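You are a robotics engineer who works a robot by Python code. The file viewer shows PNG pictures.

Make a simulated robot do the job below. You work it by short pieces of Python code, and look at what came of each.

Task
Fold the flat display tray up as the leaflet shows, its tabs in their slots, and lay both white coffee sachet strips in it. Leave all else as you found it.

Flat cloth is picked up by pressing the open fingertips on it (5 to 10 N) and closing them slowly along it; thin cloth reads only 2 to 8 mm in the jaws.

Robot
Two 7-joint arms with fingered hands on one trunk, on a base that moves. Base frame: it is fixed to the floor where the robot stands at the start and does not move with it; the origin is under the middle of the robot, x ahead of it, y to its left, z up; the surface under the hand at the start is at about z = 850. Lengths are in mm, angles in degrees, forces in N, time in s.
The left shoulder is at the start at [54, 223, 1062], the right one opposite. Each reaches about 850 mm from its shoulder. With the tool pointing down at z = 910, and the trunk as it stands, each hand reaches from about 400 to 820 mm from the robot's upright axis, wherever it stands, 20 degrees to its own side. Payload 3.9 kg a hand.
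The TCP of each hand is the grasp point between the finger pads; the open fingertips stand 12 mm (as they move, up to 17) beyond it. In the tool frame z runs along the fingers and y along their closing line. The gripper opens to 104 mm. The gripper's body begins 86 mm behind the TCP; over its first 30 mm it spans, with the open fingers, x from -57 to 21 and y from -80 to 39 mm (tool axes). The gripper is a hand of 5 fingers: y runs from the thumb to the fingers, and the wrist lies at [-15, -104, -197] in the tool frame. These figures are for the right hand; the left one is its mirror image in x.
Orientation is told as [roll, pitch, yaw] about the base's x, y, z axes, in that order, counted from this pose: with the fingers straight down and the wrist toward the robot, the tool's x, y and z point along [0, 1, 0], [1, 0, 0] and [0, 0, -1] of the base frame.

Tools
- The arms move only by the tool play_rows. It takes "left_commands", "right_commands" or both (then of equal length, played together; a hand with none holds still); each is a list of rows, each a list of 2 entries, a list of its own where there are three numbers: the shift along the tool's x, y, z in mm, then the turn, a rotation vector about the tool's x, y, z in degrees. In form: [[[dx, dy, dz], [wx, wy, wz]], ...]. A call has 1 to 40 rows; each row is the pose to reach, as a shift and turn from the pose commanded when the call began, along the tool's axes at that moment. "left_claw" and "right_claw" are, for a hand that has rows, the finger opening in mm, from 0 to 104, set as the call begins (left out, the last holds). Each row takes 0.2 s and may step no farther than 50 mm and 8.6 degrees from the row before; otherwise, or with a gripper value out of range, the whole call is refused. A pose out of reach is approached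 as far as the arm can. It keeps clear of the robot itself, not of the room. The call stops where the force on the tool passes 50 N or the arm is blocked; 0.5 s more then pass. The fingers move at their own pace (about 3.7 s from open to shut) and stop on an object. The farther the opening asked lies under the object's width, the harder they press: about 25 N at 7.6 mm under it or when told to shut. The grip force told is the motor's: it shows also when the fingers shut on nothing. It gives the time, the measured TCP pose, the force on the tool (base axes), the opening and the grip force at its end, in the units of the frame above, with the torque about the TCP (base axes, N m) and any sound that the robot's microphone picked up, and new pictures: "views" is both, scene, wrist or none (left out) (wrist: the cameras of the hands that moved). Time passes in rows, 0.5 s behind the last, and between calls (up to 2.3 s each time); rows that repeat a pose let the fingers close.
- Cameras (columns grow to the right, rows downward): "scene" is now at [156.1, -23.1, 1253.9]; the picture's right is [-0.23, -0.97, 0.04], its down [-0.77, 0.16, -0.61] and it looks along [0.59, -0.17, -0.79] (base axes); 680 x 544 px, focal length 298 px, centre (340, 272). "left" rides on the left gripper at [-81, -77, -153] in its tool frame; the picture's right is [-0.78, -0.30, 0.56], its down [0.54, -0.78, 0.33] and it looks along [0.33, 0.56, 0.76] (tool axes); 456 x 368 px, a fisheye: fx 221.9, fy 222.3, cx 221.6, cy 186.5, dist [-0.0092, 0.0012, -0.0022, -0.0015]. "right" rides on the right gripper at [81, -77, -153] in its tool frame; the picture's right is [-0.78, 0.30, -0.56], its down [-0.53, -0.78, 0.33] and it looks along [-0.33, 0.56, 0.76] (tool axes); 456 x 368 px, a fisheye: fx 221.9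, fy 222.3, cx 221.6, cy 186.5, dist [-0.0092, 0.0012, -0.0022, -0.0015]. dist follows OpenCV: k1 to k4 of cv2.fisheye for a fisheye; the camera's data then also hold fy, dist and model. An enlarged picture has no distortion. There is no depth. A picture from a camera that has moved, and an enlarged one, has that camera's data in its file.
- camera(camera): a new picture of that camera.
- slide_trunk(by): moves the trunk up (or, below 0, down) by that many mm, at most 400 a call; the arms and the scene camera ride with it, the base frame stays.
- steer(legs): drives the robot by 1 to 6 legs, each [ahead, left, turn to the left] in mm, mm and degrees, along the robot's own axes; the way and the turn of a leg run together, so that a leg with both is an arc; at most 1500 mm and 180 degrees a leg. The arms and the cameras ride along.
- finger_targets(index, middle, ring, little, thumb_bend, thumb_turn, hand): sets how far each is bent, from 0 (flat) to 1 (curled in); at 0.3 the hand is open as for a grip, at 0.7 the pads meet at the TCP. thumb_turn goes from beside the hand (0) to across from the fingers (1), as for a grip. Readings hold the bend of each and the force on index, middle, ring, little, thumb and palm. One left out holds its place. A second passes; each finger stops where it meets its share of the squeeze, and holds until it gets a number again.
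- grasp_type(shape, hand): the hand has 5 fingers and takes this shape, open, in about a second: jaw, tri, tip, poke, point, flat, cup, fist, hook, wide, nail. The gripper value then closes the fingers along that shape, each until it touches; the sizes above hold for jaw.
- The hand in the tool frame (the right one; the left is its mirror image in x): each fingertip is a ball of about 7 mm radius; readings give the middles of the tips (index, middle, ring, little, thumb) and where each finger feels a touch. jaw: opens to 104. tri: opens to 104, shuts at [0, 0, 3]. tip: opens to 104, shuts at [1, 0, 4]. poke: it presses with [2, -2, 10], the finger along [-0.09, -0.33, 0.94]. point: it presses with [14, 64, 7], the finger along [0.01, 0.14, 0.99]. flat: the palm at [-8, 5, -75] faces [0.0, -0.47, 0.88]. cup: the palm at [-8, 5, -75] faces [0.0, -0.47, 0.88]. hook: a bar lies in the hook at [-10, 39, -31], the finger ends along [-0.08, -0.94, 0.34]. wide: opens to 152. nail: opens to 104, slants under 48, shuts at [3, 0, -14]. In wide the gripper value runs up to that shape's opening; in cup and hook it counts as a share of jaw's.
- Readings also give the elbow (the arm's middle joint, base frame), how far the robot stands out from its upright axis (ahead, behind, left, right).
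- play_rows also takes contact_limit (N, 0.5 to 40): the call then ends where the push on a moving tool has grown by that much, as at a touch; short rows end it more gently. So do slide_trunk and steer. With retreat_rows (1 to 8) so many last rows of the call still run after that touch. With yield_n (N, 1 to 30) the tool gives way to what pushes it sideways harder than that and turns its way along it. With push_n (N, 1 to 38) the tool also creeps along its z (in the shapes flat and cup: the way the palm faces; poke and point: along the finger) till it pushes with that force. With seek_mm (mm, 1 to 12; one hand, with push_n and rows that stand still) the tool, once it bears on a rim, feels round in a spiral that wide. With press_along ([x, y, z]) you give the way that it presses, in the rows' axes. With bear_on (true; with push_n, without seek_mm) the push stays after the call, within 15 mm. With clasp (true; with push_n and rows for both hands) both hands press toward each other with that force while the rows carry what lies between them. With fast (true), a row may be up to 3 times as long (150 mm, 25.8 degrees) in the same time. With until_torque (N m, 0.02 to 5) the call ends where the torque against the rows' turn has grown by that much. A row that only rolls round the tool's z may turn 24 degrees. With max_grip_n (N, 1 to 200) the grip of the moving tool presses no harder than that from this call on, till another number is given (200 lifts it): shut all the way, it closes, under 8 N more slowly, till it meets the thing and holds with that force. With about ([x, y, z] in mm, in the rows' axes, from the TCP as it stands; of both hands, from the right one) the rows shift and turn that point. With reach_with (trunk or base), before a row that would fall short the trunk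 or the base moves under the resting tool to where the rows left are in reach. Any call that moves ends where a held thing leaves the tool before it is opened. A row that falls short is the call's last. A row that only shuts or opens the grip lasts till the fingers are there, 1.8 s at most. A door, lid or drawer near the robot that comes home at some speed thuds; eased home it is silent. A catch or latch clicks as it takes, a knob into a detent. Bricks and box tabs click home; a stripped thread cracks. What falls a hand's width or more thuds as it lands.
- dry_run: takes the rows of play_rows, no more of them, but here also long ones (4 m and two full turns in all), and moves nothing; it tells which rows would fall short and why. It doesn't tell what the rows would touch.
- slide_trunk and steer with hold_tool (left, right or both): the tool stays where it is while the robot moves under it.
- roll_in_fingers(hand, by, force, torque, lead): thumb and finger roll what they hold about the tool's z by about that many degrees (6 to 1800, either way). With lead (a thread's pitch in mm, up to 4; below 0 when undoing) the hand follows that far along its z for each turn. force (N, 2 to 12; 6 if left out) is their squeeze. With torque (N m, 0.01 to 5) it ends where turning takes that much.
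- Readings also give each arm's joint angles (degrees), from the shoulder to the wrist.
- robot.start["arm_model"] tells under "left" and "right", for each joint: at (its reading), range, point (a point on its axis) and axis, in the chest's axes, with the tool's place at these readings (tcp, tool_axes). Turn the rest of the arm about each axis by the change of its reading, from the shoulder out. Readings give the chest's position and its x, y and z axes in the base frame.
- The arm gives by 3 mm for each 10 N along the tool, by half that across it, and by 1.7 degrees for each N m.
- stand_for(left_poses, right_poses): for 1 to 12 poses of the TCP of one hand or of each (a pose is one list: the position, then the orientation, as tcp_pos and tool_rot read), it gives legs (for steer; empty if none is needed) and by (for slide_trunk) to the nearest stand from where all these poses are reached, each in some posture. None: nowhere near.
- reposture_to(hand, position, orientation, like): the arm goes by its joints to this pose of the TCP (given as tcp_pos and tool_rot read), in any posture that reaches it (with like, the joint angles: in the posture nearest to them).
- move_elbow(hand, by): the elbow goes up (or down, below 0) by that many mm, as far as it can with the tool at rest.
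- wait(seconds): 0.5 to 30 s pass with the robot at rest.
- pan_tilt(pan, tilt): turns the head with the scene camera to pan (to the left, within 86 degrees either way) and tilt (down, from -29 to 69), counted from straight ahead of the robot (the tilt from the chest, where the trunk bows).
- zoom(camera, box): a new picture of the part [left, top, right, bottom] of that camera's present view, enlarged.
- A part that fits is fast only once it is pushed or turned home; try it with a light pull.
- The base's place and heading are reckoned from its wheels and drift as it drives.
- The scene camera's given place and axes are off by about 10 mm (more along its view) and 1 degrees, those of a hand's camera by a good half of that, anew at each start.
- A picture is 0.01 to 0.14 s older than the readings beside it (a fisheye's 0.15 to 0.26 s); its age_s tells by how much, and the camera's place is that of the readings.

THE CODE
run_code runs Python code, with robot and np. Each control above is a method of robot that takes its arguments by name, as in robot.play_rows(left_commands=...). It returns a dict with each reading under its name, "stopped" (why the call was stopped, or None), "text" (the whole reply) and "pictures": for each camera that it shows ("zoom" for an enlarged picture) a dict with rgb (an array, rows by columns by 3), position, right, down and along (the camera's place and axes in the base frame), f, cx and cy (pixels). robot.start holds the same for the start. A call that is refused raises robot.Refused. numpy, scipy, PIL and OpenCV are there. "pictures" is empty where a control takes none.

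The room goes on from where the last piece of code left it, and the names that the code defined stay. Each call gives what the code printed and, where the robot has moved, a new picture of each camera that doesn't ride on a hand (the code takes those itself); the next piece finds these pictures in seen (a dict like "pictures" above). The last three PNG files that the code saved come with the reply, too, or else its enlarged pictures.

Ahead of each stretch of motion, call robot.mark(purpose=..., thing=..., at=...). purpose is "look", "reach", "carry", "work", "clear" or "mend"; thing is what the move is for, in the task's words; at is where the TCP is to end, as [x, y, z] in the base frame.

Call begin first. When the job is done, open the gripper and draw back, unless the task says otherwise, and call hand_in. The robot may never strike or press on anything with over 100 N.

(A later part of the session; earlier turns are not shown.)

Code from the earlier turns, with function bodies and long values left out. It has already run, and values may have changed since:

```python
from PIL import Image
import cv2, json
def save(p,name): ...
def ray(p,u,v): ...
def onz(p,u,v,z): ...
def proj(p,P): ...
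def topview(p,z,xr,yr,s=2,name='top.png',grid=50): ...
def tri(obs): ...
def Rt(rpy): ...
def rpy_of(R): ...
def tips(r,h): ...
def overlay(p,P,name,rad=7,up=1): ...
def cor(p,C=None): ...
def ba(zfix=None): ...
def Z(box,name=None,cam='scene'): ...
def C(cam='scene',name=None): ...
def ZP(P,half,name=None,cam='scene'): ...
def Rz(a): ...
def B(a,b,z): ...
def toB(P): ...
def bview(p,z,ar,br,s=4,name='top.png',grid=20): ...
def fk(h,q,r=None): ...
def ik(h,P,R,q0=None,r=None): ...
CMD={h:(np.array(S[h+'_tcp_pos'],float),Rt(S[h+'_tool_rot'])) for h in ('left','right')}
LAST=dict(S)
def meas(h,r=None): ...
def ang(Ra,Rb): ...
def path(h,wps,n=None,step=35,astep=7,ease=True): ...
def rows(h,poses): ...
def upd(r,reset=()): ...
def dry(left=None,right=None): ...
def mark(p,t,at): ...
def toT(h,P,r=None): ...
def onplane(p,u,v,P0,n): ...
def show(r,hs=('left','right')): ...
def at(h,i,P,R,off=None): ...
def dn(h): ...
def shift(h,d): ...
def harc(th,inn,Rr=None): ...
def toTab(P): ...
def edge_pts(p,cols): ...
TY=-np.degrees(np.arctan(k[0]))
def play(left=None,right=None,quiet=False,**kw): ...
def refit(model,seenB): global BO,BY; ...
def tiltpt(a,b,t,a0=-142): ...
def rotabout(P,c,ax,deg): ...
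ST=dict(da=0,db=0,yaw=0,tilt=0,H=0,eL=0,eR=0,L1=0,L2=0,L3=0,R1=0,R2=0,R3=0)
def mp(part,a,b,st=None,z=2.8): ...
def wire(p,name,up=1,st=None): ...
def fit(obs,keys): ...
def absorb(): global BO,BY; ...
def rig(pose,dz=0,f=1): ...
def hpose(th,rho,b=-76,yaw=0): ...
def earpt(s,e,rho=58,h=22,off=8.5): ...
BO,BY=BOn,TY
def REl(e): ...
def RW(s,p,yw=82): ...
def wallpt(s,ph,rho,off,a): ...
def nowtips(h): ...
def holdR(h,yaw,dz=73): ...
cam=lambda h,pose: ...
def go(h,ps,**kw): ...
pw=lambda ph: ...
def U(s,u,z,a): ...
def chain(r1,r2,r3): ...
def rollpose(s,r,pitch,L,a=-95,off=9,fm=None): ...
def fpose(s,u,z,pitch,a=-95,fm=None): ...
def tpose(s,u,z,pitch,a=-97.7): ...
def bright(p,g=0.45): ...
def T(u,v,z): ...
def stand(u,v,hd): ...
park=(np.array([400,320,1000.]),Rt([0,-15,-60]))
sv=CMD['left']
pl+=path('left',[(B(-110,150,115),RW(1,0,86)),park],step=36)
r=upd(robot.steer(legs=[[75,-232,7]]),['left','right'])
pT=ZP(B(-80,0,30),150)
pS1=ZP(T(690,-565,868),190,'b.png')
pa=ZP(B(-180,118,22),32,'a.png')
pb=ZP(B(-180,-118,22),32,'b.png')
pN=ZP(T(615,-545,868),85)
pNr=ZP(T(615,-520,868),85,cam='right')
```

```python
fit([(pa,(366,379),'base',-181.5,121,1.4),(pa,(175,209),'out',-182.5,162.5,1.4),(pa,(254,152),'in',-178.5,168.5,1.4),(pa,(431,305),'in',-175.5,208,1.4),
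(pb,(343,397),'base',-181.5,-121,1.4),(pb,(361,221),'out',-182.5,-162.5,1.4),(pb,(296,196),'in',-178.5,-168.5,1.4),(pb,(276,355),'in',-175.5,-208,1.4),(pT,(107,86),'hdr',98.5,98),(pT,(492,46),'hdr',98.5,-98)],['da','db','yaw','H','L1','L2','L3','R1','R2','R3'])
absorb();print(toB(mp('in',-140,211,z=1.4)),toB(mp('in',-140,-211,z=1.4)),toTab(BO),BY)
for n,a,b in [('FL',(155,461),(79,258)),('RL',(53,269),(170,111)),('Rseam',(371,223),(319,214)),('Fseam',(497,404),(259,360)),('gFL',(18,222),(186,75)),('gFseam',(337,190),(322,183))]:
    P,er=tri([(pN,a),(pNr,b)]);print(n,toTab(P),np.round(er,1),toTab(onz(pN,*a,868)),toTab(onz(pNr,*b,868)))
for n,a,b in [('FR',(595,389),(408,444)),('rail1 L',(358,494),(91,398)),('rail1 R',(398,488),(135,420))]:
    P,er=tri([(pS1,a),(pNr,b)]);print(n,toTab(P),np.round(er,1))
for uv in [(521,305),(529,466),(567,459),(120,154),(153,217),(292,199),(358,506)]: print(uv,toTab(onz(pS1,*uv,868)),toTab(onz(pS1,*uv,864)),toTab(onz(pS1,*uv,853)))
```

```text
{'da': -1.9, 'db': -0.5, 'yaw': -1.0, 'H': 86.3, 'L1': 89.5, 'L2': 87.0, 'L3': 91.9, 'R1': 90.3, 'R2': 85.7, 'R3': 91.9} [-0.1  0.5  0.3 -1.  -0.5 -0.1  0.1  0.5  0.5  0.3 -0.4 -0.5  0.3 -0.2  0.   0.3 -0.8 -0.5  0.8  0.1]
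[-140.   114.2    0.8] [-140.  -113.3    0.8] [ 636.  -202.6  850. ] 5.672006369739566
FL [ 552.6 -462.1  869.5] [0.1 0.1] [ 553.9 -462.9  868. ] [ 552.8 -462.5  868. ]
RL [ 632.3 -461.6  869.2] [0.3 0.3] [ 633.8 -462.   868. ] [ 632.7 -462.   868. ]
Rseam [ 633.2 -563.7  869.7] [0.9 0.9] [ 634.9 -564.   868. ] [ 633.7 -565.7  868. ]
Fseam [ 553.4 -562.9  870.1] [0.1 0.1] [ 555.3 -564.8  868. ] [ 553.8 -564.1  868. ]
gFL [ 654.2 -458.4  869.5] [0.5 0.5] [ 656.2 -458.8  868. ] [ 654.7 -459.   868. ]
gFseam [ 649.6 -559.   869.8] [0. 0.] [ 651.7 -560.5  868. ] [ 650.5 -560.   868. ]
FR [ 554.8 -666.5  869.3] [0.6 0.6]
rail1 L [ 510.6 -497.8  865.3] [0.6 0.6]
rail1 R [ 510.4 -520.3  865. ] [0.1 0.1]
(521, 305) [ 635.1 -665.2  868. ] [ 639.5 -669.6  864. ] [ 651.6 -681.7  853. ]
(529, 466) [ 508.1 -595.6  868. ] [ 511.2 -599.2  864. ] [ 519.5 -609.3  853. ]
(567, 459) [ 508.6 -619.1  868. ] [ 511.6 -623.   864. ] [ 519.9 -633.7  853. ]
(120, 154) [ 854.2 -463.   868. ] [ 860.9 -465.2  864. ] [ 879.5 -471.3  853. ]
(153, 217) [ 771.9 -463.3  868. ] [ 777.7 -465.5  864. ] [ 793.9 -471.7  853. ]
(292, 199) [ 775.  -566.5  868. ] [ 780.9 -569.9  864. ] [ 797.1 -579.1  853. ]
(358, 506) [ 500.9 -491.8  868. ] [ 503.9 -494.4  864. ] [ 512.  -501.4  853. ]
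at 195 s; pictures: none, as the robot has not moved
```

```python
RS=Rt([0,0,TY+0.3])
tg=(T(587.3,-538,887),RS)
mark('reach','white coffee sachet strip',T(587.3,-538,871))
r=go('right',path('right',[(T(587,-532,925),RS),tg],step=22),right_claw=92);print(toTab(tips(r,'right')),r['right_fingertips'])
pN=ZP(T(610,-545,875),70);overlay(pN,tips(r,'right'),'a.png')
pNr=ZP(T(620,-535,872),60,cam='right')
tp=tips(r,'right');tp2=tp.copy();tp2[:,2]=869.5
overlay(pNr,np.r_[tp[[0,1,2,4]],tp2[[0,1,2,4]]],'b.png',up=2)
```

```text
t 197.8 stopped None {}
  left B [-180.9  287.2  151.1] rot [0.1, -14.9, -52.8] err [-1.7  0.4  0.4] F [-0.1, 0.6, -0.2] gap 72.1 ff [0.0, 0.0, 0.0, 0.0, 0.0, 0.0] idx [-163.8  247.8  158. ] th [-202.6  322.3  137.8]
  right B [ -42.1 -336.3   37.9] rot [-0.3, 0.1, 7.6] err [-0.5 -0.   0.9] F [0.1, 0.2, 0.5] gap 90.7 ff [0.0, 0.1, 0.1, 0.0, 0.0, 0.0] idx [  10.6 -328.4   34.2] th [ -95.9 -338.    34.7]
[[ 639.6 -531.2  884.2]
 [ 640.2 -548.   883.7]
 [ 641.3 -564.3  887.9]
 [ 639.9 -579.6  905.2]
 [ 533.  -538.6  884.7]] [[6.1, 52.9, 3.6], [-10.7, 53.3, 4.2], [-27.0, 54.2, 0.0], [-42.4, 52.6, -17.2], [0.1, -53.8, 3.3]]
at 198 s; pictures: scene, a.png, b.png
```

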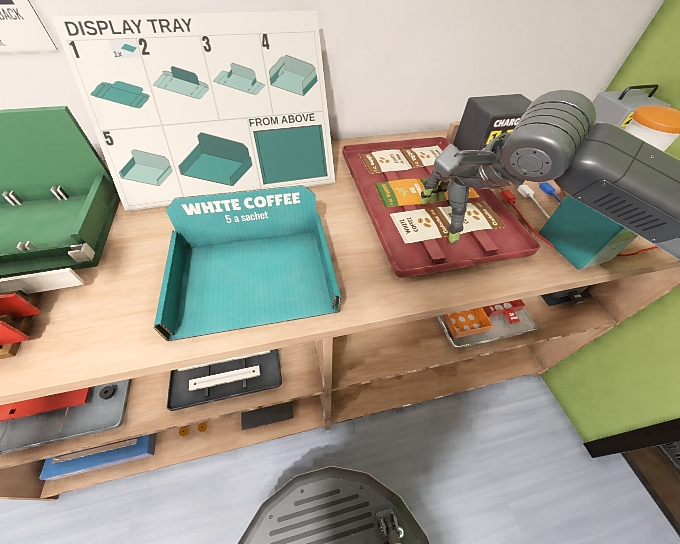

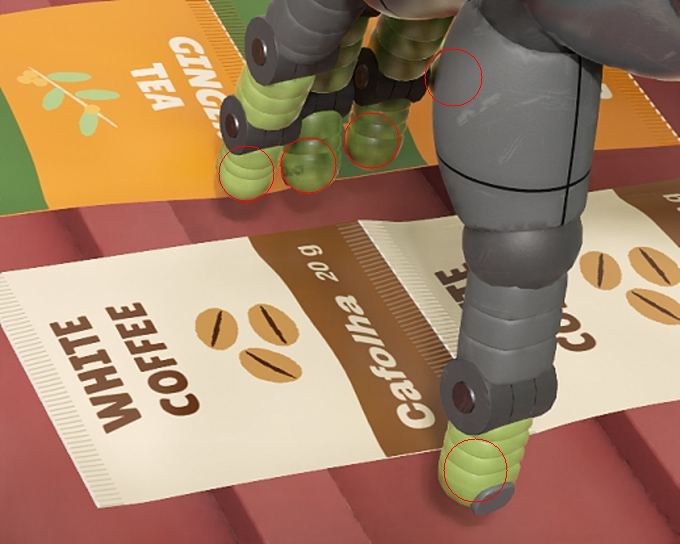

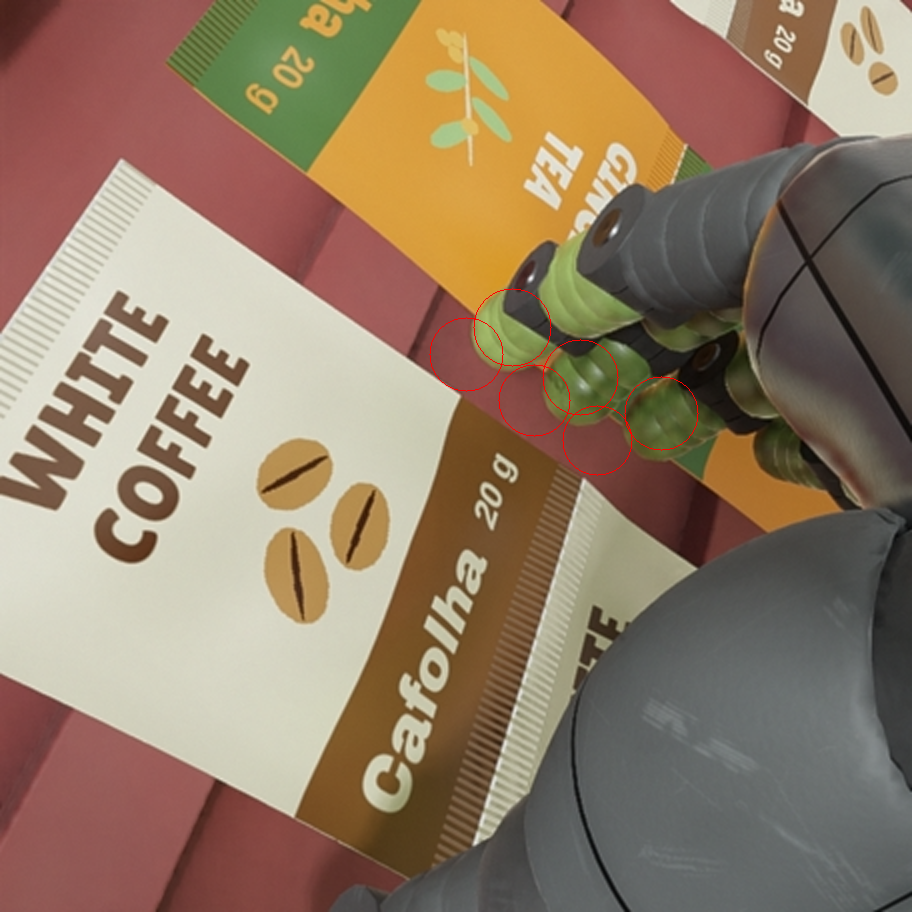

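```python
print(CMD['right'][0], toTab(CMD['right'][0]))
ps=C('scene','s.png'); pr=C('right','r.png')
```

```text
[ 647.5 -463.8  887. ] [ 587.3 -538.   887. ]
at 198 s; pictures: s.png, r.png
```

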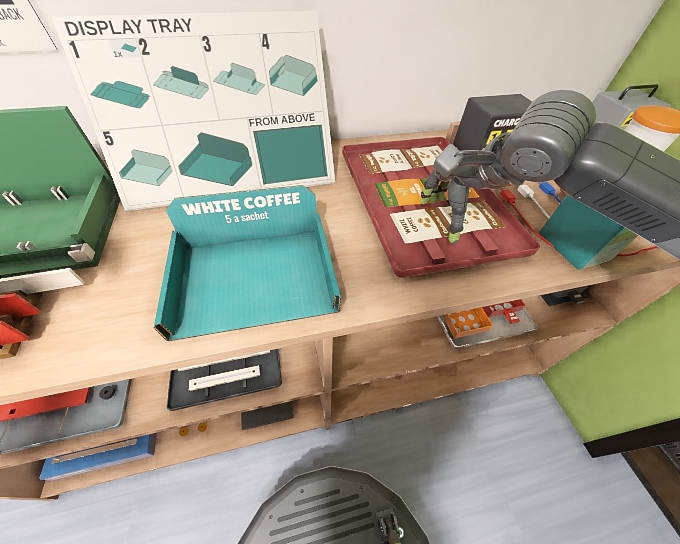

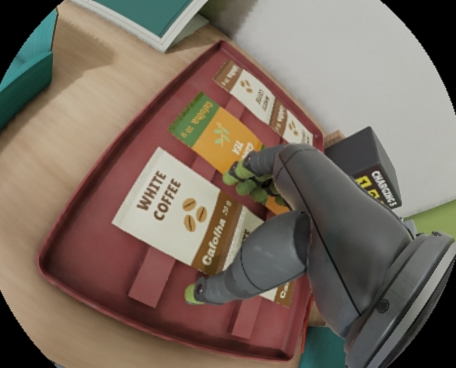

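```python
z1=Z([370,130,530,258],'z1.png')
z2=Z([150,110,330,255],'z2.png','right')
print(np.round([toTab(t) for t in tips(LAST,'right')],1))
print(LAST['right_joints'] if 'right_joints' in LAST else [k for k in LAST.keys()])
RT=Rt([0,0,BY])
for a in (-60,-135):
    ps=path('right',[(T(587.3,-538,960),RS),(B(a,26,110),RT),(B(a,26,18),RT)])
    print(len(ps)); dry(right=ps)
```

```text
[[ 639.6 -531.2  884.2]
 [ 640.2 -548.   883.7]
 [ 641.3 -564.3  887.9]
 [ 639.9 -579.6  905.2]
 [ 533.  -538.6  884.7]]
['stopped', 'text', 't', 'left_tcp_pos', 'left_tool_rot', 'left_wrist_force', 'left_torque', 'left_finger_gap', 'left_grasp_force', 'left_shape', 'left_bend', 'left_finger forces', 'left_fingertips', 'left_joint angles', 'left_elbow', 'right_tcp_pos', 'right_tool_rot', 'right_wrist_force', 'right_torque', 'right_finger_gap', 'right_grasp_force', 'right_shape', 'right_bend', 'right_finger forces', 'right_fingertips', 'right_joint angles', 'right_elbow', 'trunk travel left (down, up)', 'robot x, y, heading', 'stands out', 'chest position', 'chest axes', 'head pan, tilt', 'pictures', 'arm_model', "left joints allow a turn about the tool's z of", "right joints allow a turn about the tool's z of", 'left_touch', 'stopped in row 4 (left hand)', 'left_mean force', 'left_still pressing with', 'right_mean force', 'right_touch', 'stopped in row 5 (left hand)', 'stopped in row 3 (left hand)', 'right_still pressing with', 'stopped in row 2 (left hand)', 'stopped in row 8 (left hand)', 'stopped in row 6 (left hand)', 'heard']
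17
every row is in reach
right fingertips at the last pose, as now bent (base frame): [[644.0, -94.0, 864.0], [646.0, -111.0, 864.0], [649.0, -127.0, 868.0], [649.0, -143.0, 885.0], [538.0, -111.0, 865.0]]
17
every row is in reach
right fingertips at the last pose, as now bent (base frame): [[570.0, -102.0, 864.0], [571.0, -119.0, 864.0], [574.0, -135.0, 868.0], [574.0, -151.0, 885.0], [464.0, -119.0, 865.0]]
at 198 s; pictures: scene, z1.png, z2.png
```

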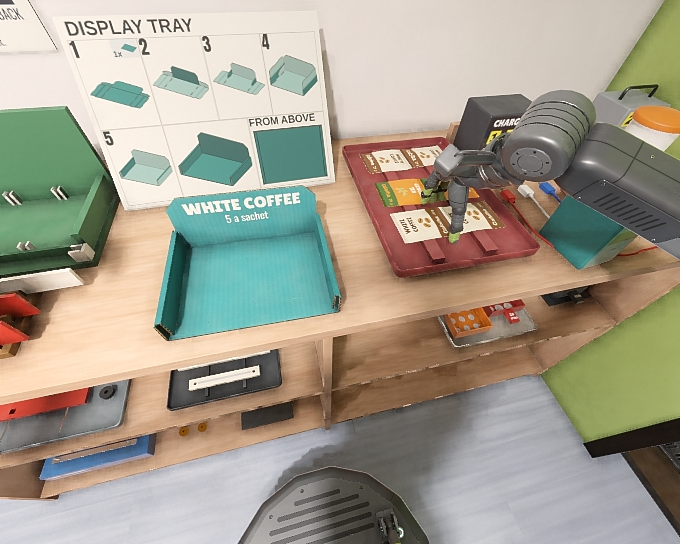

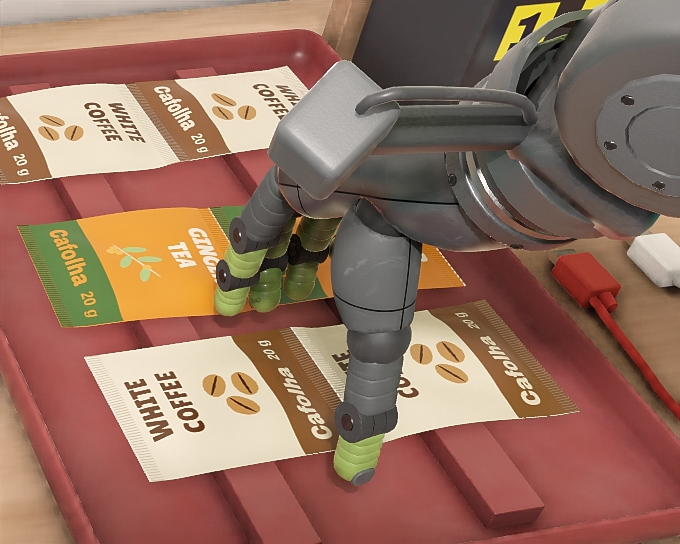

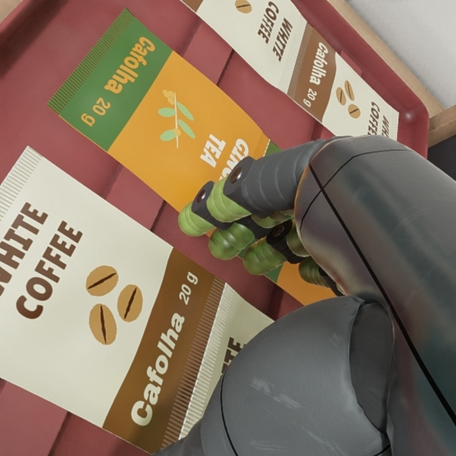

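```python
P=T(588.3,-538,871)
mark('reach','white coffee sachet strip',P)
r=play(right=path('right',[(P,RS)],n=3),contact_limit=3)
print(np.round([toTab(t) for t in tips(r,'right')],1))
z1=Z([370,130,530,258],'z1.png')
z2=Z([150,110,330,255],'z2.png','right')
```

```text
t 198.9 stopped None {}
  left B [-180.9  287.2  151.1] rot [0.1, -14.9, -52.8] err [-1.7  0.4  0.4] F [-0.1, -0.5, -0.2] gap 72.1 ff [0.0, 0.1, 0.0, 0.0, 0.1, 0.0] idx [-163.8  247.8  158. ] th [-202.6  322.3  137.8]
  right B [ -41.2 -336.6   21.6] rot [-0.3, 0.1, 7.6] err [-0.6 -0.4  0.6] F [0.5, 0.9, 0.2] gap 90.7 ff [0.1, 0.0, 0.1, 0.1, 0.1, 0.0] idx [  11.4 -328.7   17.9] th [ -95.  -338.3   18.4]
[[ 640.5 -531.5  867.9]
 [ 641.1 -548.3  867.4]
 [ 642.2 -564.6  871.6]
 [ 640.8 -579.9  888.9]
 [ 533.8 -538.9  868.4]]
at 199 s; pictures: scene, z1.png, z2.png
```

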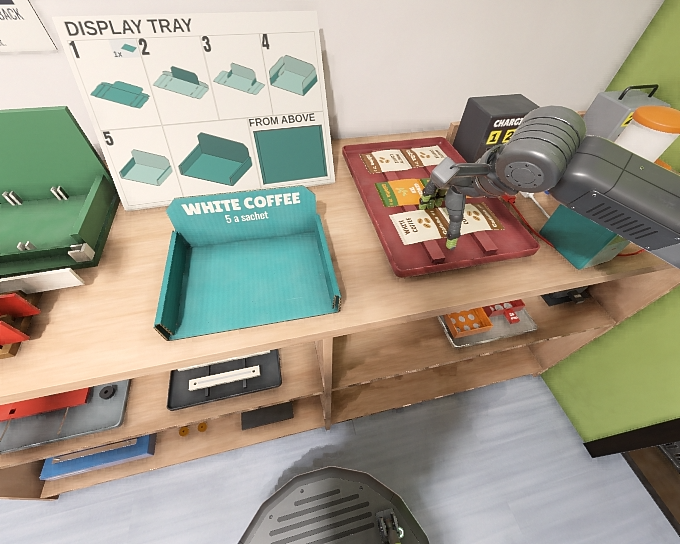

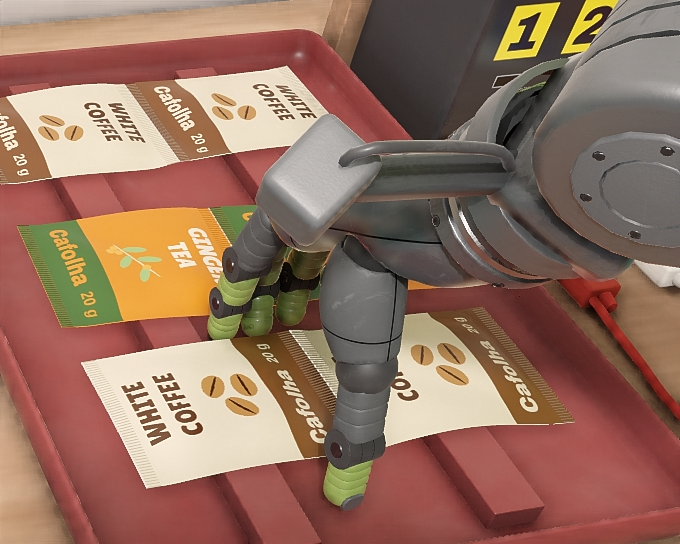

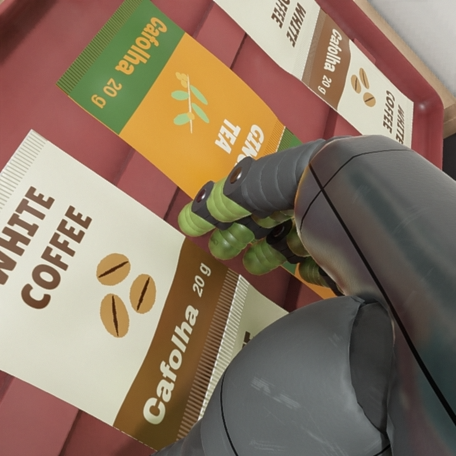

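```python
P=T(588.0,-538,869.8)
mark('reach','white coffee sachet strip',P)
r=play(right=[(P,RS)]*4,right_claw=55,max_grip_n=6)
print(np.round([toTab(t) for t in tips(r,'right')],1), r['right_grasp_force'], r.get('right_touch'))
z1=Z([370,130,530,258],'z1.png')
z2=Z([150,110,330,255],'z2.png','right')
```

```text
t 200.2 stopped None {'left_mean force': [0.18, 0.09, 0.02], 'right_mean force': [-0.19, 0.06, 0.15]}
  left B [-180.9  287.2  151.1] rot [0.1, -14.9, -52.8] err [-1.7  0.4  0.4] F [-0.1, 0.2, -0.1] gap 72.1 ff [0.0, 0.1, 0.0, 0.0, 0.1, 0.1] idx [-163.8  247.8  158. ] th [-202.6  322.3  137.8]
  right B [ -40.1 -336.3   21.2] rot [-0.4, 0.1, 7.5] err [0.8 0.1 1.4] F [0.5, -0.1, 0.9] gap 53.2 ff [0.0, 0.0, 0.1, 0.0, 0.0, 0.1] idx [  -7.8 -328.5   17.2] th [ -73.8 -337.3   17.4]
[[ 621.2 -530.9  867.2]
 [ 623.7 -548.2  867.1]
 [ 620.2 -565.3  872.2]
 [ 621.7 -580.1  883.1]
 [ 555.1 -538.3  867.4]] 5.0 None
at 201 s; pictures: scene, z1.png, z2.png
```

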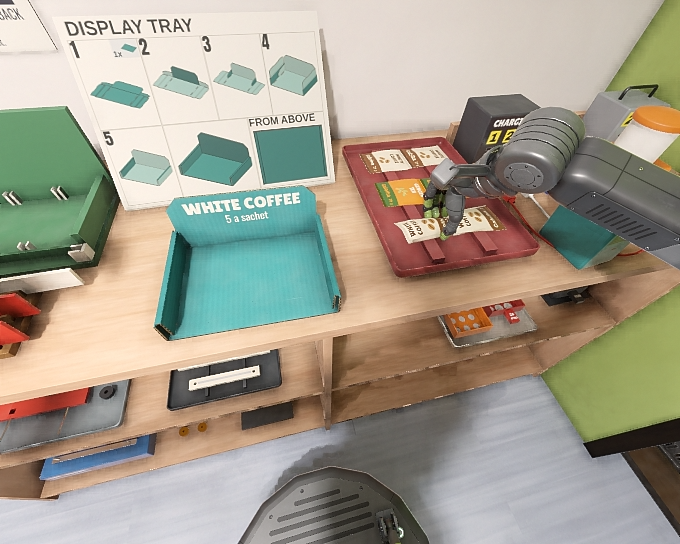

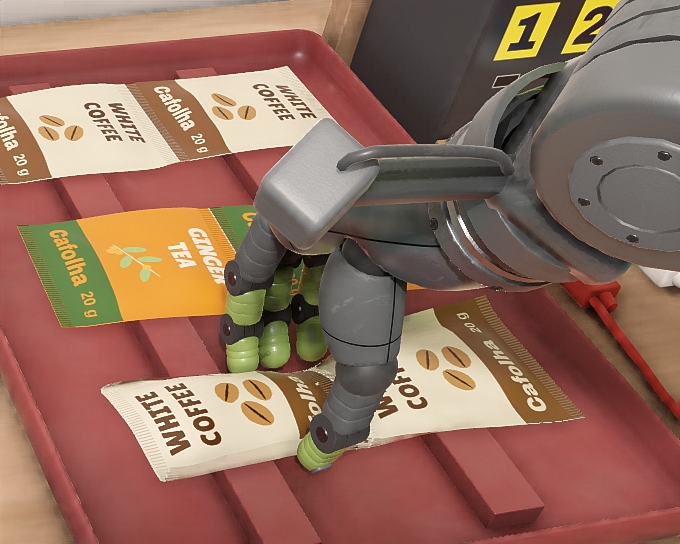

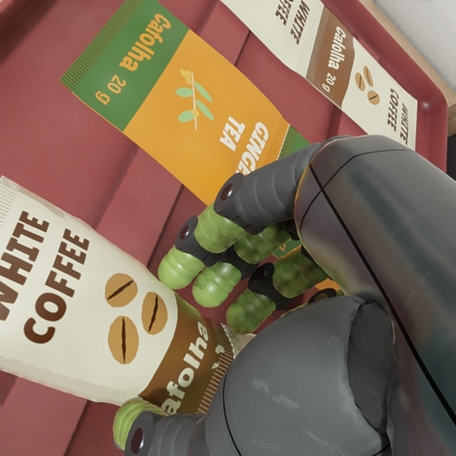

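```python
print(r['text'])
z1=Z([385,190,475,262],'z1.png')
z2=Z([100,150,290,320],'z2.png','right')
```

```text
t: 200.2
left_tcp_pos: [447.3, 142.9, 1001.1]
left_tool_rot: [0.1, -14.9, -52.8]
left_wrist_force: [-0.1, 0.2, -0.1]
left_mean force: [0.18, 0.09, 0.02]
left_torque: [-0.02, 0.03, 0.03]
left_finger_gap: 72.1
left_grasp_force: 0.1
left_shape: jaw
left_bend: [0.43, 0.43, 0.43, 0.43, 0.42, 0.99]
left_finger forces: [0.0, 0.1, 0.0, 0.0, 0.1, 0.1]
left_fingertips: [[-6.1, 42.8, 4.2], [11.2, 41.9, 4.3], [28.2, 43.5, 1.5], [42.7, 43.4, -13.0], [-0.2, -43.3, 2.2]]
left_joint angles: [79.9, 91.4, -52.0, 113.0, 129.5, -65.4, -39.2]
left_elbow: [83.7, 332.0, 1073.0]
right_tcp_pos: [649.0, -463.6, 871.2]
right_tool_rot: [-0.4, 0.1, 7.5]
right_wrist_force: [0.5, -0.1, 0.9]
right_mean force: [-0.19, 0.06, 0.15]
right_torque: [-0.01, -0.02, 0.02]
right_finger_gap: 53.2
right_grasp_force: 5.0
right_shape: jaw
right_bend: [0.51, 0.49, 0.52, 0.52, 0.49, 1.0]
right_finger forces: [0.0, 0.0, 0.1, 0.0, 0.0, 0.1]
right_fingertips: [[6.8, 32.5, 3.9], [-10.5, 34.8, 4.1], [-27.6, 31.1, -0.9], [-42.5, 32.4, -11.7], [0.1, -33.7, 3.9]]
right_joint angles: [75.9, 66.5, -61.1, 113.4, 59.1, -74.0, 44.9]
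right_elbow: [347.5, -711.7, 1015.3]
right joints allow a turn about the tool's z of: [140.0, -190.0]
trunk travel left (down, up): [-186.0, 206.0]
robot x, y, heading: [88.3, -226.9, 7.3]
stands out: [592.0, 420.0, 614.0, 591.0]
chest position: [104.8, -221.0, 1068.4]
chest axes: [[0.9808, 0.123, -0.1516], [-0.1245, 0.9922, -0.0003], [0.1504, 0.0192, 0.9884]]
head pan, tilt: [-13.6, 43.6]
at 201 s; pictures: z1.png, z2.png
```

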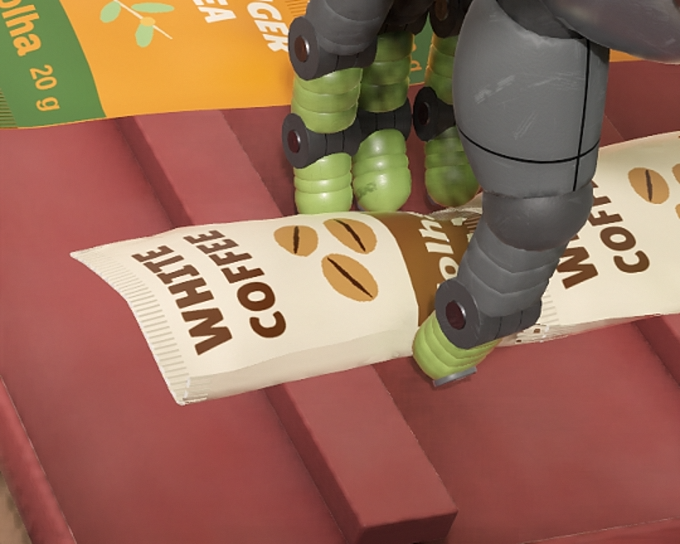

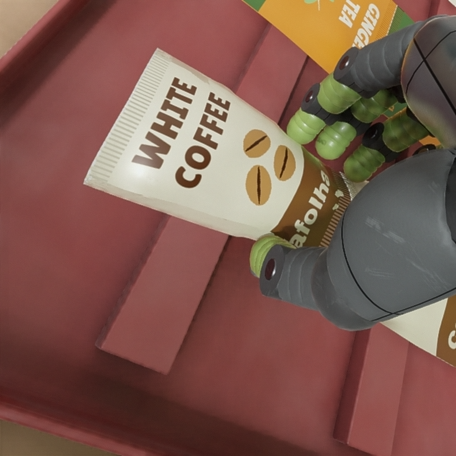

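```python
P0=CMD['right'][0].copy()
mark('carry','white coffee sachet strip',P0+[0,0,36])
ps=[(P0,RS)]*2+[(P0+[0,0,z],RS) for z in (5,14,25,36)]
r=play(right=ps,right_claw=42,max_grip_n=7)
print(np.round([toTab(t) for t in tips(r,'right')],1), r['right_grasp_force'], r.get('right_touch'))
z1=Z([370,140,530,268],'z1.png')
z2=C('right','z2.png')
```

```text
t 202.7 stopped None {}
  left B [-180.8  287.3  150.9] rot [0.1, -14.9, -52.8] err [-1.7  0.5  0.2] F [0.1, -0.1, -0.2] gap 72.1 ff [0.0, 0.1, 0.0, 0.0, 0.1, 0.1] idx [-163.8  247.9  157.8] th [-202.6  322.4  137.6]
  right B [ -41.4 -336.5   56.3] rot [-0.3, 0.1, 7.6] err [-0.5 -0.2  0.5] F [0.1, 0.0, 0.1] gap 43.0 ff [0.0, 0.1, 0.1, 0.0, 0.1, 0.0] idx [ -13.7 -329.5   52.5] th [ -70.3 -336.7   54.1]
[[ 615.3 -531.8  902.5]
 [ 616.3 -548.8  901.4]
 [ 616.7 -565.3  907. ]
 [ 619.3 -581.3  918.1]
 [ 558.5 -537.8  904.1]] 0.0 None
at 203 s; pictures: scene, z1.png, z2.png
```

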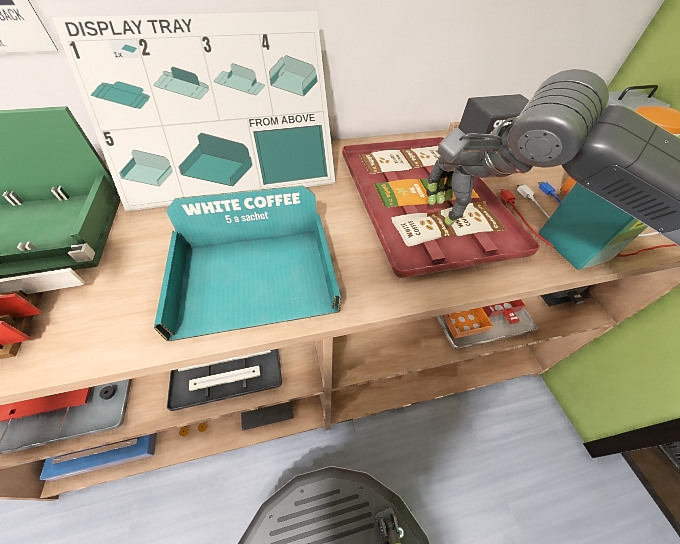

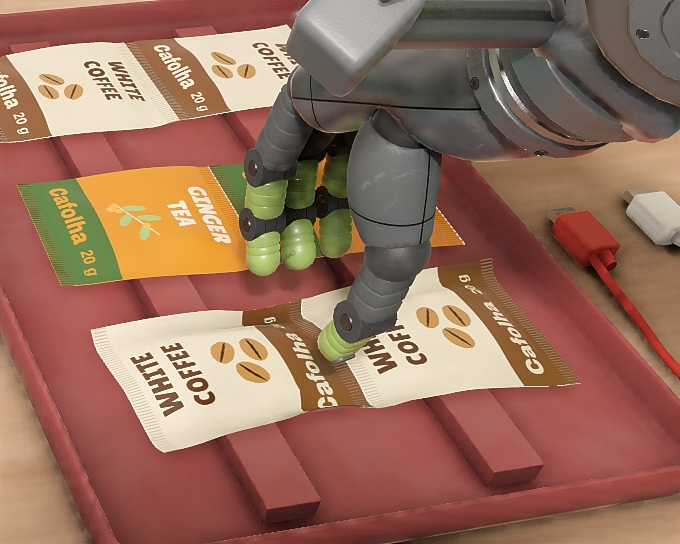

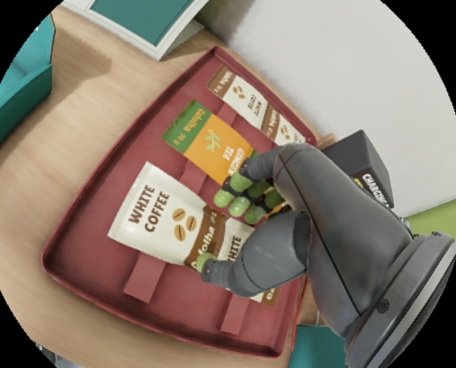

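```python
z1=Z([385,180,505,276],'z1.png')
z2=Z([90,140,300,320],'z2.png','right')
z3=C('left','z3.png')
```

```text
at 203 s; pictures: z1.png, z2.png, z3.png
```

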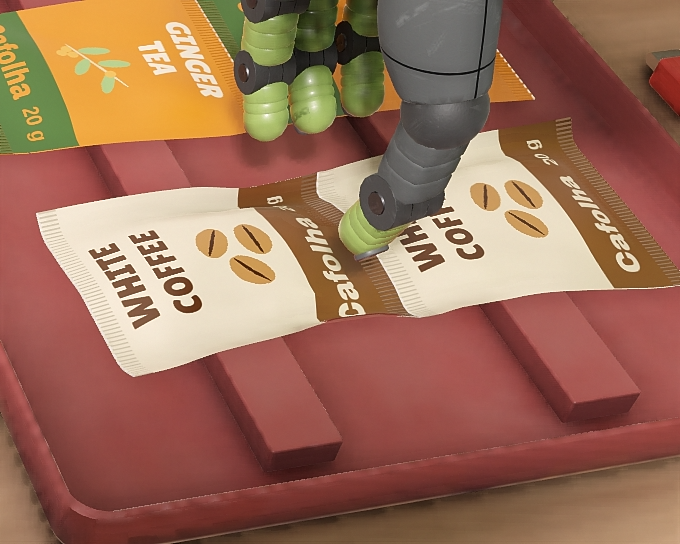

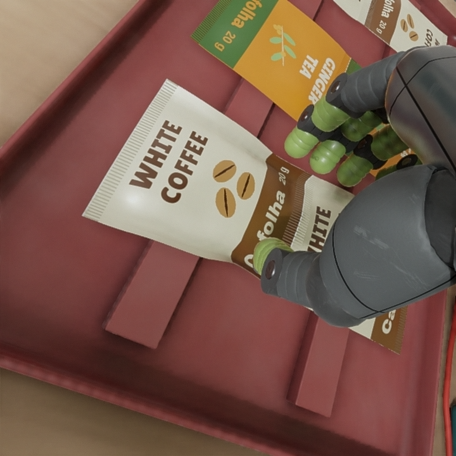

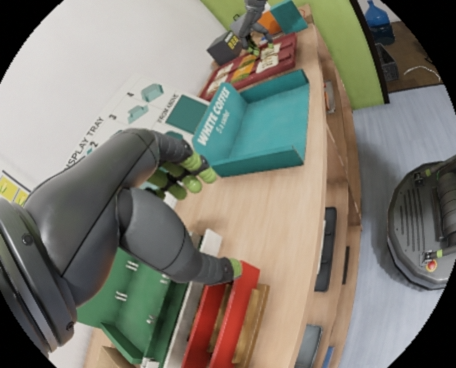

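```python
for n,a,b in (('far brown',(238,187),(273,152)),('near brown',(318,322),(232,260)),('far seam',(317,171),(311,174)),('far left',(37,213),(167,79)),('near left',(135,376),(82,215)),('bean',(254,269),(226,203)),('rail1 top L',(272,451),(105,329)),('rail1 top R',(341,440),(157,349))):
    q=tri([(z1,a),(z2,b)])
    P=q[0] if isinstance(q,tuple) else q
    print(n,np.round(toTab(P),1), q[1] if isinstance(q,tuple) else '')
print('near seam',toTab(onz(z1,410,316,866)))
print('far right',toTab(onz(z1,570,118,869)))
print('rail1 foot',toTab(onz(z1,263,472,853)),'rail2',toTab(onz(z1,573,402,865)),toTab(onz(z1,640,393,865)))
print('ginger near',toTab(onz(z1,90,146,869)),toTab(onz(z1,240,135,869)),toTab(onz(z1,535,99,869)))
```

```text
far brown [ 623.8 -534.2  867.7] [0.893495512034042, 0.8934955120342136]
near brown [ 558.5 -535.8  865.5] [0.9581714375959594, 0.9581714375960522]
far seam [ 625.5 -564.2  868.3] [0.9715519165442521, 0.9715519165443085]
far left [ 623.  -460.   870.5] [1.6423926254689156, 1.64239262546903]
near left [ 544.9 -463.8  870.5] [1.4498026418455843, 1.449802641845785]
bean [ 580.3 -519.3  871.9] [0.9353827405276163, 0.9353827405273791]
rail1 top L [ 510.9 -496.4  865.3] [0.5504648889825621, 0.5504648889826997]
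rail1 top R [ 511.2 -520.3  864.4] [0.17072010505708193, 0.17072010505708]
near seam [ 554.8 -565.1  866. ]
far right [ 633.8 -668.4  869. ]
rail1 foot [ 512.7 -498.4  853. ] rail2 [ 510.4 -598.2  865. ] [ 509.5 -621.2  865. ]
ginger near [ 652.6 -491.6  869. ] [ 648.  -546.2  869. ] [ 646.3 -661.5  869. ]
at 203 s; pictures: none, as the robot has not moved
```

```python
P1=T(588,-549,889); P2=T(588,-549,867)
mark('mend','white coffee sachet strip',T(588,-549,865))
ps=path('right',[(P1,RS)],n=6)+[(T(588,-549,z),RS) for z in (884,879,874,870,867,864.5)]
r=play(right=ps,right_claw=81,contact_limit=3)
print(np.round([toTab(t) for t in tips(r,'right')],1), r['right_grasp_force'], r.get('right_touch'))
z1=Z([385,180,505,276],'z1.png')
z2=Z([90,120,300,320],'z2.png','right')
```

```text
t 205.6 stopped None {'right_touch': [None, [-6.7, 47.3, 12.0], None, None, None]}
  left B [-181.   287.2  151.2] rot [0.1, -14.9, -52.8] err [-1.9  0.4  0.5] F [-0.6, 0.2, -0.1] gap 72.1 ff [0.1, 0.0, 0.0, 0.0, 0.0, 0.0] idx [-164.   247.8  158.1] th [-202.8  322.3  137.9]
  right B [ -40.6 -347.3   15.7] rot [-0.4, 0.0, 7.5] err [0.1 0.  1.2] F [0.0, -0.4, 1.0] gap 80.3 ff [0.0, 1.3, 0.0, 0.0, 0.0, 0.1] idx [   6.3 -339.1   12. ] th [ -89.1 -348.6   12.7]
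[[ 635.1 -541.8  862. ]
 [ 635.3 -559.5  861.9]
 [ 635.7 -575.8  865. ]
 [ 634.  -590.5  879. ]
 [ 539.6 -549.2  862.7]] 0.0 [None, [-6.7, 47.3, 12.0], None, None, None]
at 206 s; pictures: scene, z1.png, z2.png
```

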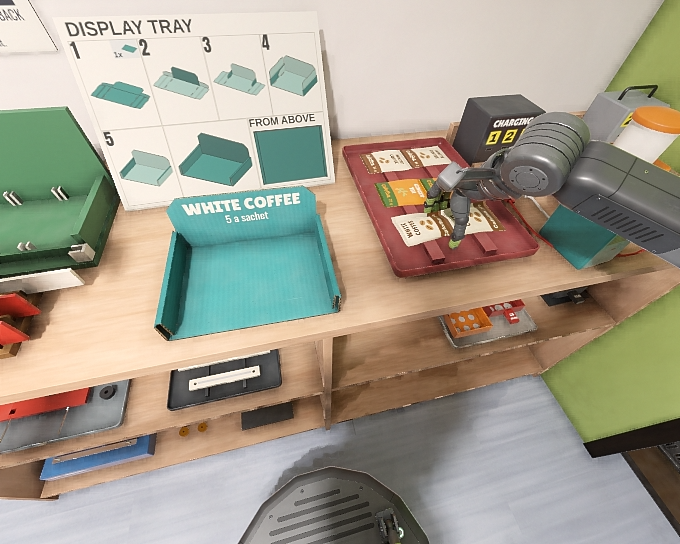

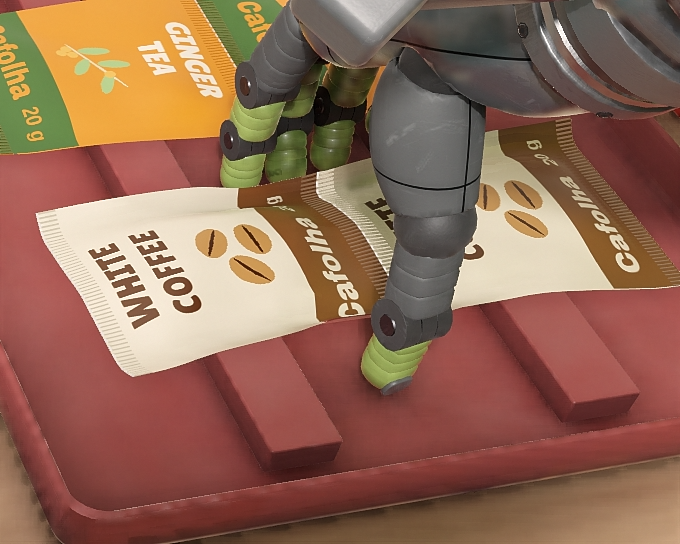

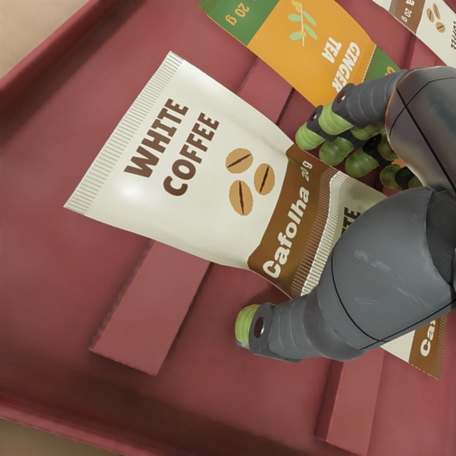

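```python
P=T(588,-549,865.5)
mark('reach','white coffee sachet strip',P)
r=play(right=[(P,RS)]*13,right_claw=0,max_grip_n=10)
print(np.round([toTab(t) for t in tips(r,'right')],1), r['right_grasp_force'], r.get('right_touch'))
z1=Z([385,180,505,276],'z1.png')
z2=Z([90,120,300,320],'z2.png','right')
```

```text
t 208.8 stopped None {'left_mean force': [-0.01, 0.06, -0.18], 'right_mean force': [0.43, -0.14, 0.96], 'right_touch': [None, None, None, None, [3.6, -15.5, 12.5]]}
  left B [-181.   287.2  151.2] rot [0.1, -14.9, -52.8] err [-1.9  0.4  0.5] F [-0.1, 0.2, -0.1] gap 72.1 ff [0.1, 0.0, 0.0, 0.0, 0.1, 0.0] idx [-164.   247.8  158.1] th [-202.8  322.3  137.9]
  right B [ -40.9 -347.7   16.7] rot [-0.3, 0.1, 7.6] err [-0.2 -0.4  1.2] F [0.1, 0.4, 2.2] gap 0.0 ff [0.0, 0.0, 0.0, 0.0, 1.6, 0.0] idx [ -38.  -341.9   12.3] th [ -53.2 -348.6   12.6]
[[ 590.7 -543.7  862.3]
 [ 590.2 -559.5  861.7]
 [ 589.5 -577.3  865.9]
 [ 589.5 -592.2  879.2]
 [ 575.4 -550.   862.6]] 0.0 [None, None, None, None, [3.6, -15.5, 12.5]]
at 210 s; pictures: scene, z1.png, z2.png
```

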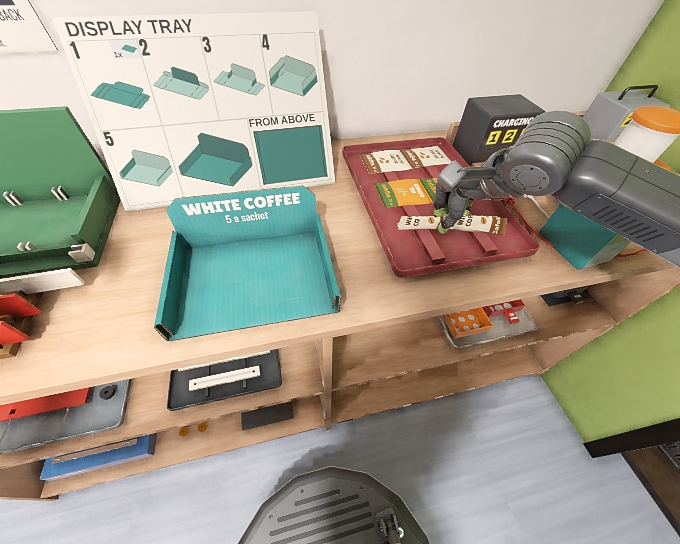

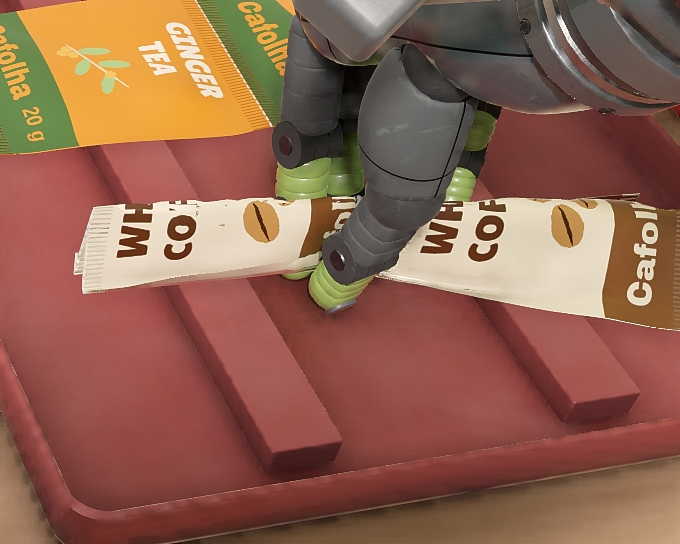

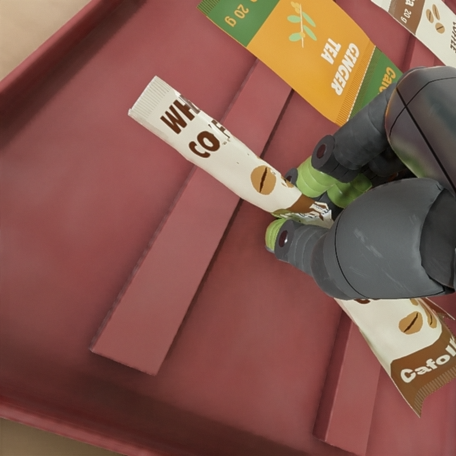

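```python
P0=CMD['right'][0].copy()
mark('carry','white coffee sachet strip',P0+[0,0,50])
ps=[(P0+[0,0,z],RS) for z in (5,14,26,39,50)]
r=play(right=ps)
print(np.round([toTab(t) for t in tips(r,'right')],1), r['right_grasp_force'], r.get('right_touch'))
z1=Z([385,160,525,272],'z1.png')
z2=C('right','z2.png')
```

```text
t 211.4 stopped None {}
  left B [-180.9  287.2  151.1] rot [0.1, -14.9, -52.8] err [-1.7  0.4  0.4] F [0.4, 0.3, -0.7] gap 72.1 ff [0.0, 0.0, 0.0, 0.0, 0.1, 0.1] idx [-163.8  247.8  158. ] th [-202.6  322.3  137.8]
  right B [ -39.9 -347.1   66.8] rot [-0.3, 0.1, 7.5] err [0.7 0.3 1.3] F [-0.4, 0.0, -0.6] gap 0.0 ff [0.0, 0.0, 0.0, 0.0, 0.0, 0.1] idx [ -34.1 -338.7   61.3] th [ -49.1 -343.1   63.5]
[[ 594.7 -540.5  911.3]
 [ 588.2 -559.9  913.4]
 [ 589.6 -575.7  915.3]
 [ 590.4 -591.6  929.3]
 [ 579.6 -544.6  913.5]] 10.0 None
at 212 s; pictures: scene, z1.png, z2.png
```

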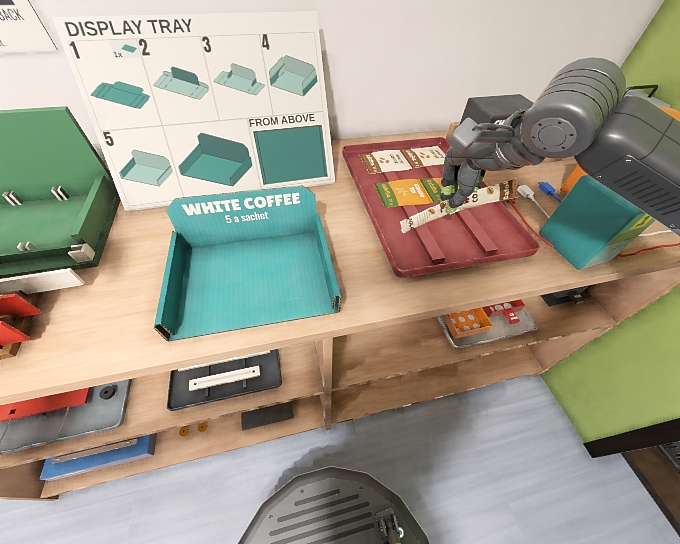

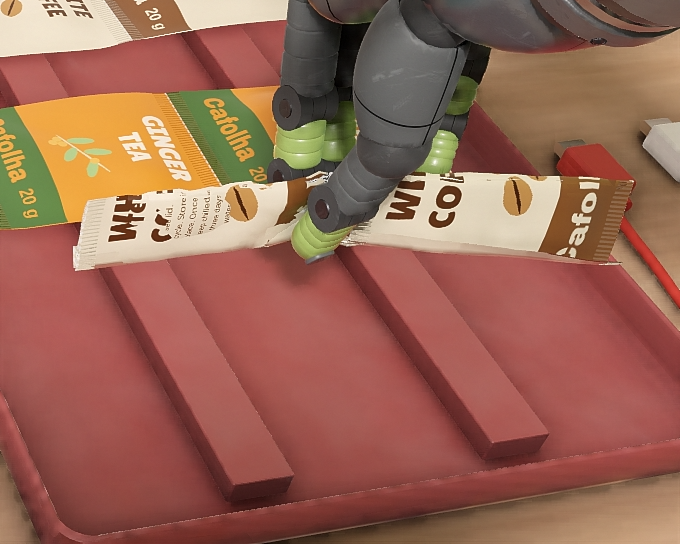

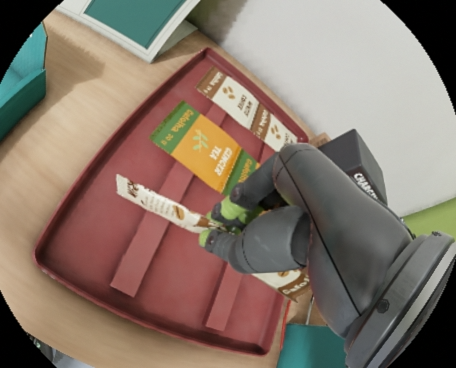

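```python
z2=Z([100,150,330,330],'z2.png','right')
z1=Z([385,160,525,272],'z1.png')
```

```text
at 215 s; pictures: z2.png, z1.png
```

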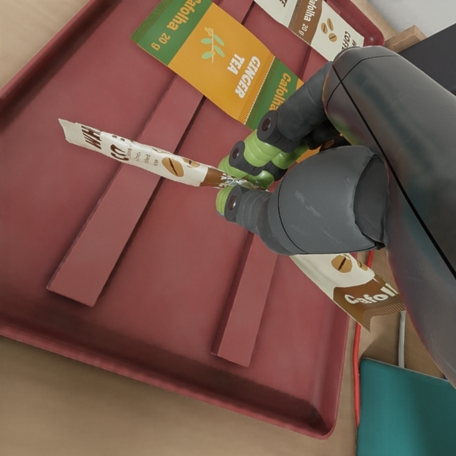

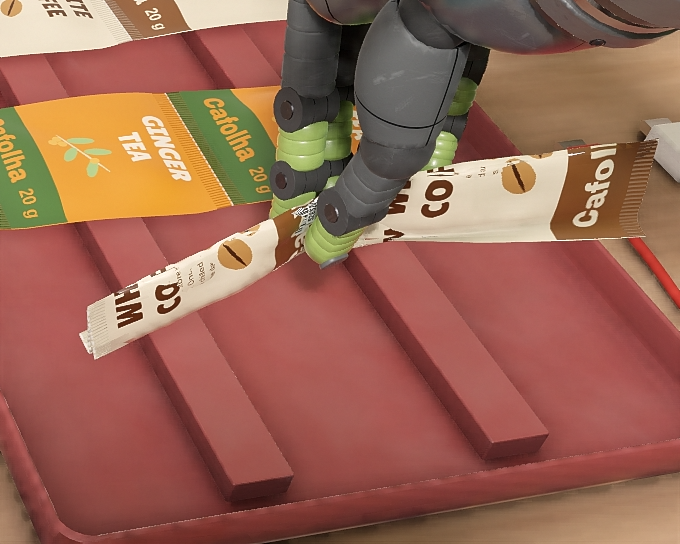

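```python
for n,a,b in (('left end',(85,340),(62,127)),('bean L',(234,255),(173,167)),('bean R',(518,179),(342,263)),('right corner',(645,238),(368,332))):
    q=tri([(z1,a),(z2,b)]); print(n,np.round(toTab(q[0]),1),np.round(q[1],1))
Pe=B(-66,14,75)
mark('carry','white coffee sachet strip',Pe)
ps=path('right',[(T(587,-520,950),RS),(T(582,-430,975),RS),(B(-62,-40,112),RT),(Pe,RT)],step=30)
r=play(right=ps)
print(np.round([toB(t) for t in tips(r,'right')],1), r['right_grasp_force'], r.get('right_touch'))
z2=C('right','z2.png')
z3=ZP(B(-66,0,50),150,'z3.png',cam='left')
z1=Z([140,170,360,346],'z1.png')
```

```text
left end [ 572.3 -459.2  885.4] [2.1 2.1]
bean L [ 573.5 -510.5  914.1] [0.8 0.8]
bean R [ 566.9 -608.3  936.4] [0.8 0.8]
right corner [ 546.  -654.2  920. ] [0.7 0.7]
t 219.7 stopped None {}
  left B [-180.7  286.9  150.3] rot [0.0, -15.0, -52.8] err [-1.5  0.1 -0.4] F [0.6, 0.6, -0.1] gap 72.1 ff [0.0, 0.0, 0.0, 0.0, 0.1, 0.1] idx [-163.7  247.5  157.3] th [-202.4  321.9  137. ]
  right B [-67.4  13.3  74.7] rot [0.1, -0.2, 5.9] err [-1.3 -0.8 -0.3] F [0.3, 0.7, -1.0] gap 0.0 ff [0.1, 0.0, 0.0, 0.0, 0.0, 0.0] idx [-64.3  20.1  69.6] th [-78.3  13.   70.8]
[[-64.3  20.1  69.6]
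 [-65.8   2.2  69.4]
 [-66.6 -13.6  73.1]
 [-66.  -29.6  86.9]
 [-78.3  13.   70.8]] 9.6 None
at 221 s; pictures: scene, z2.png, z3.png, z1.png
```

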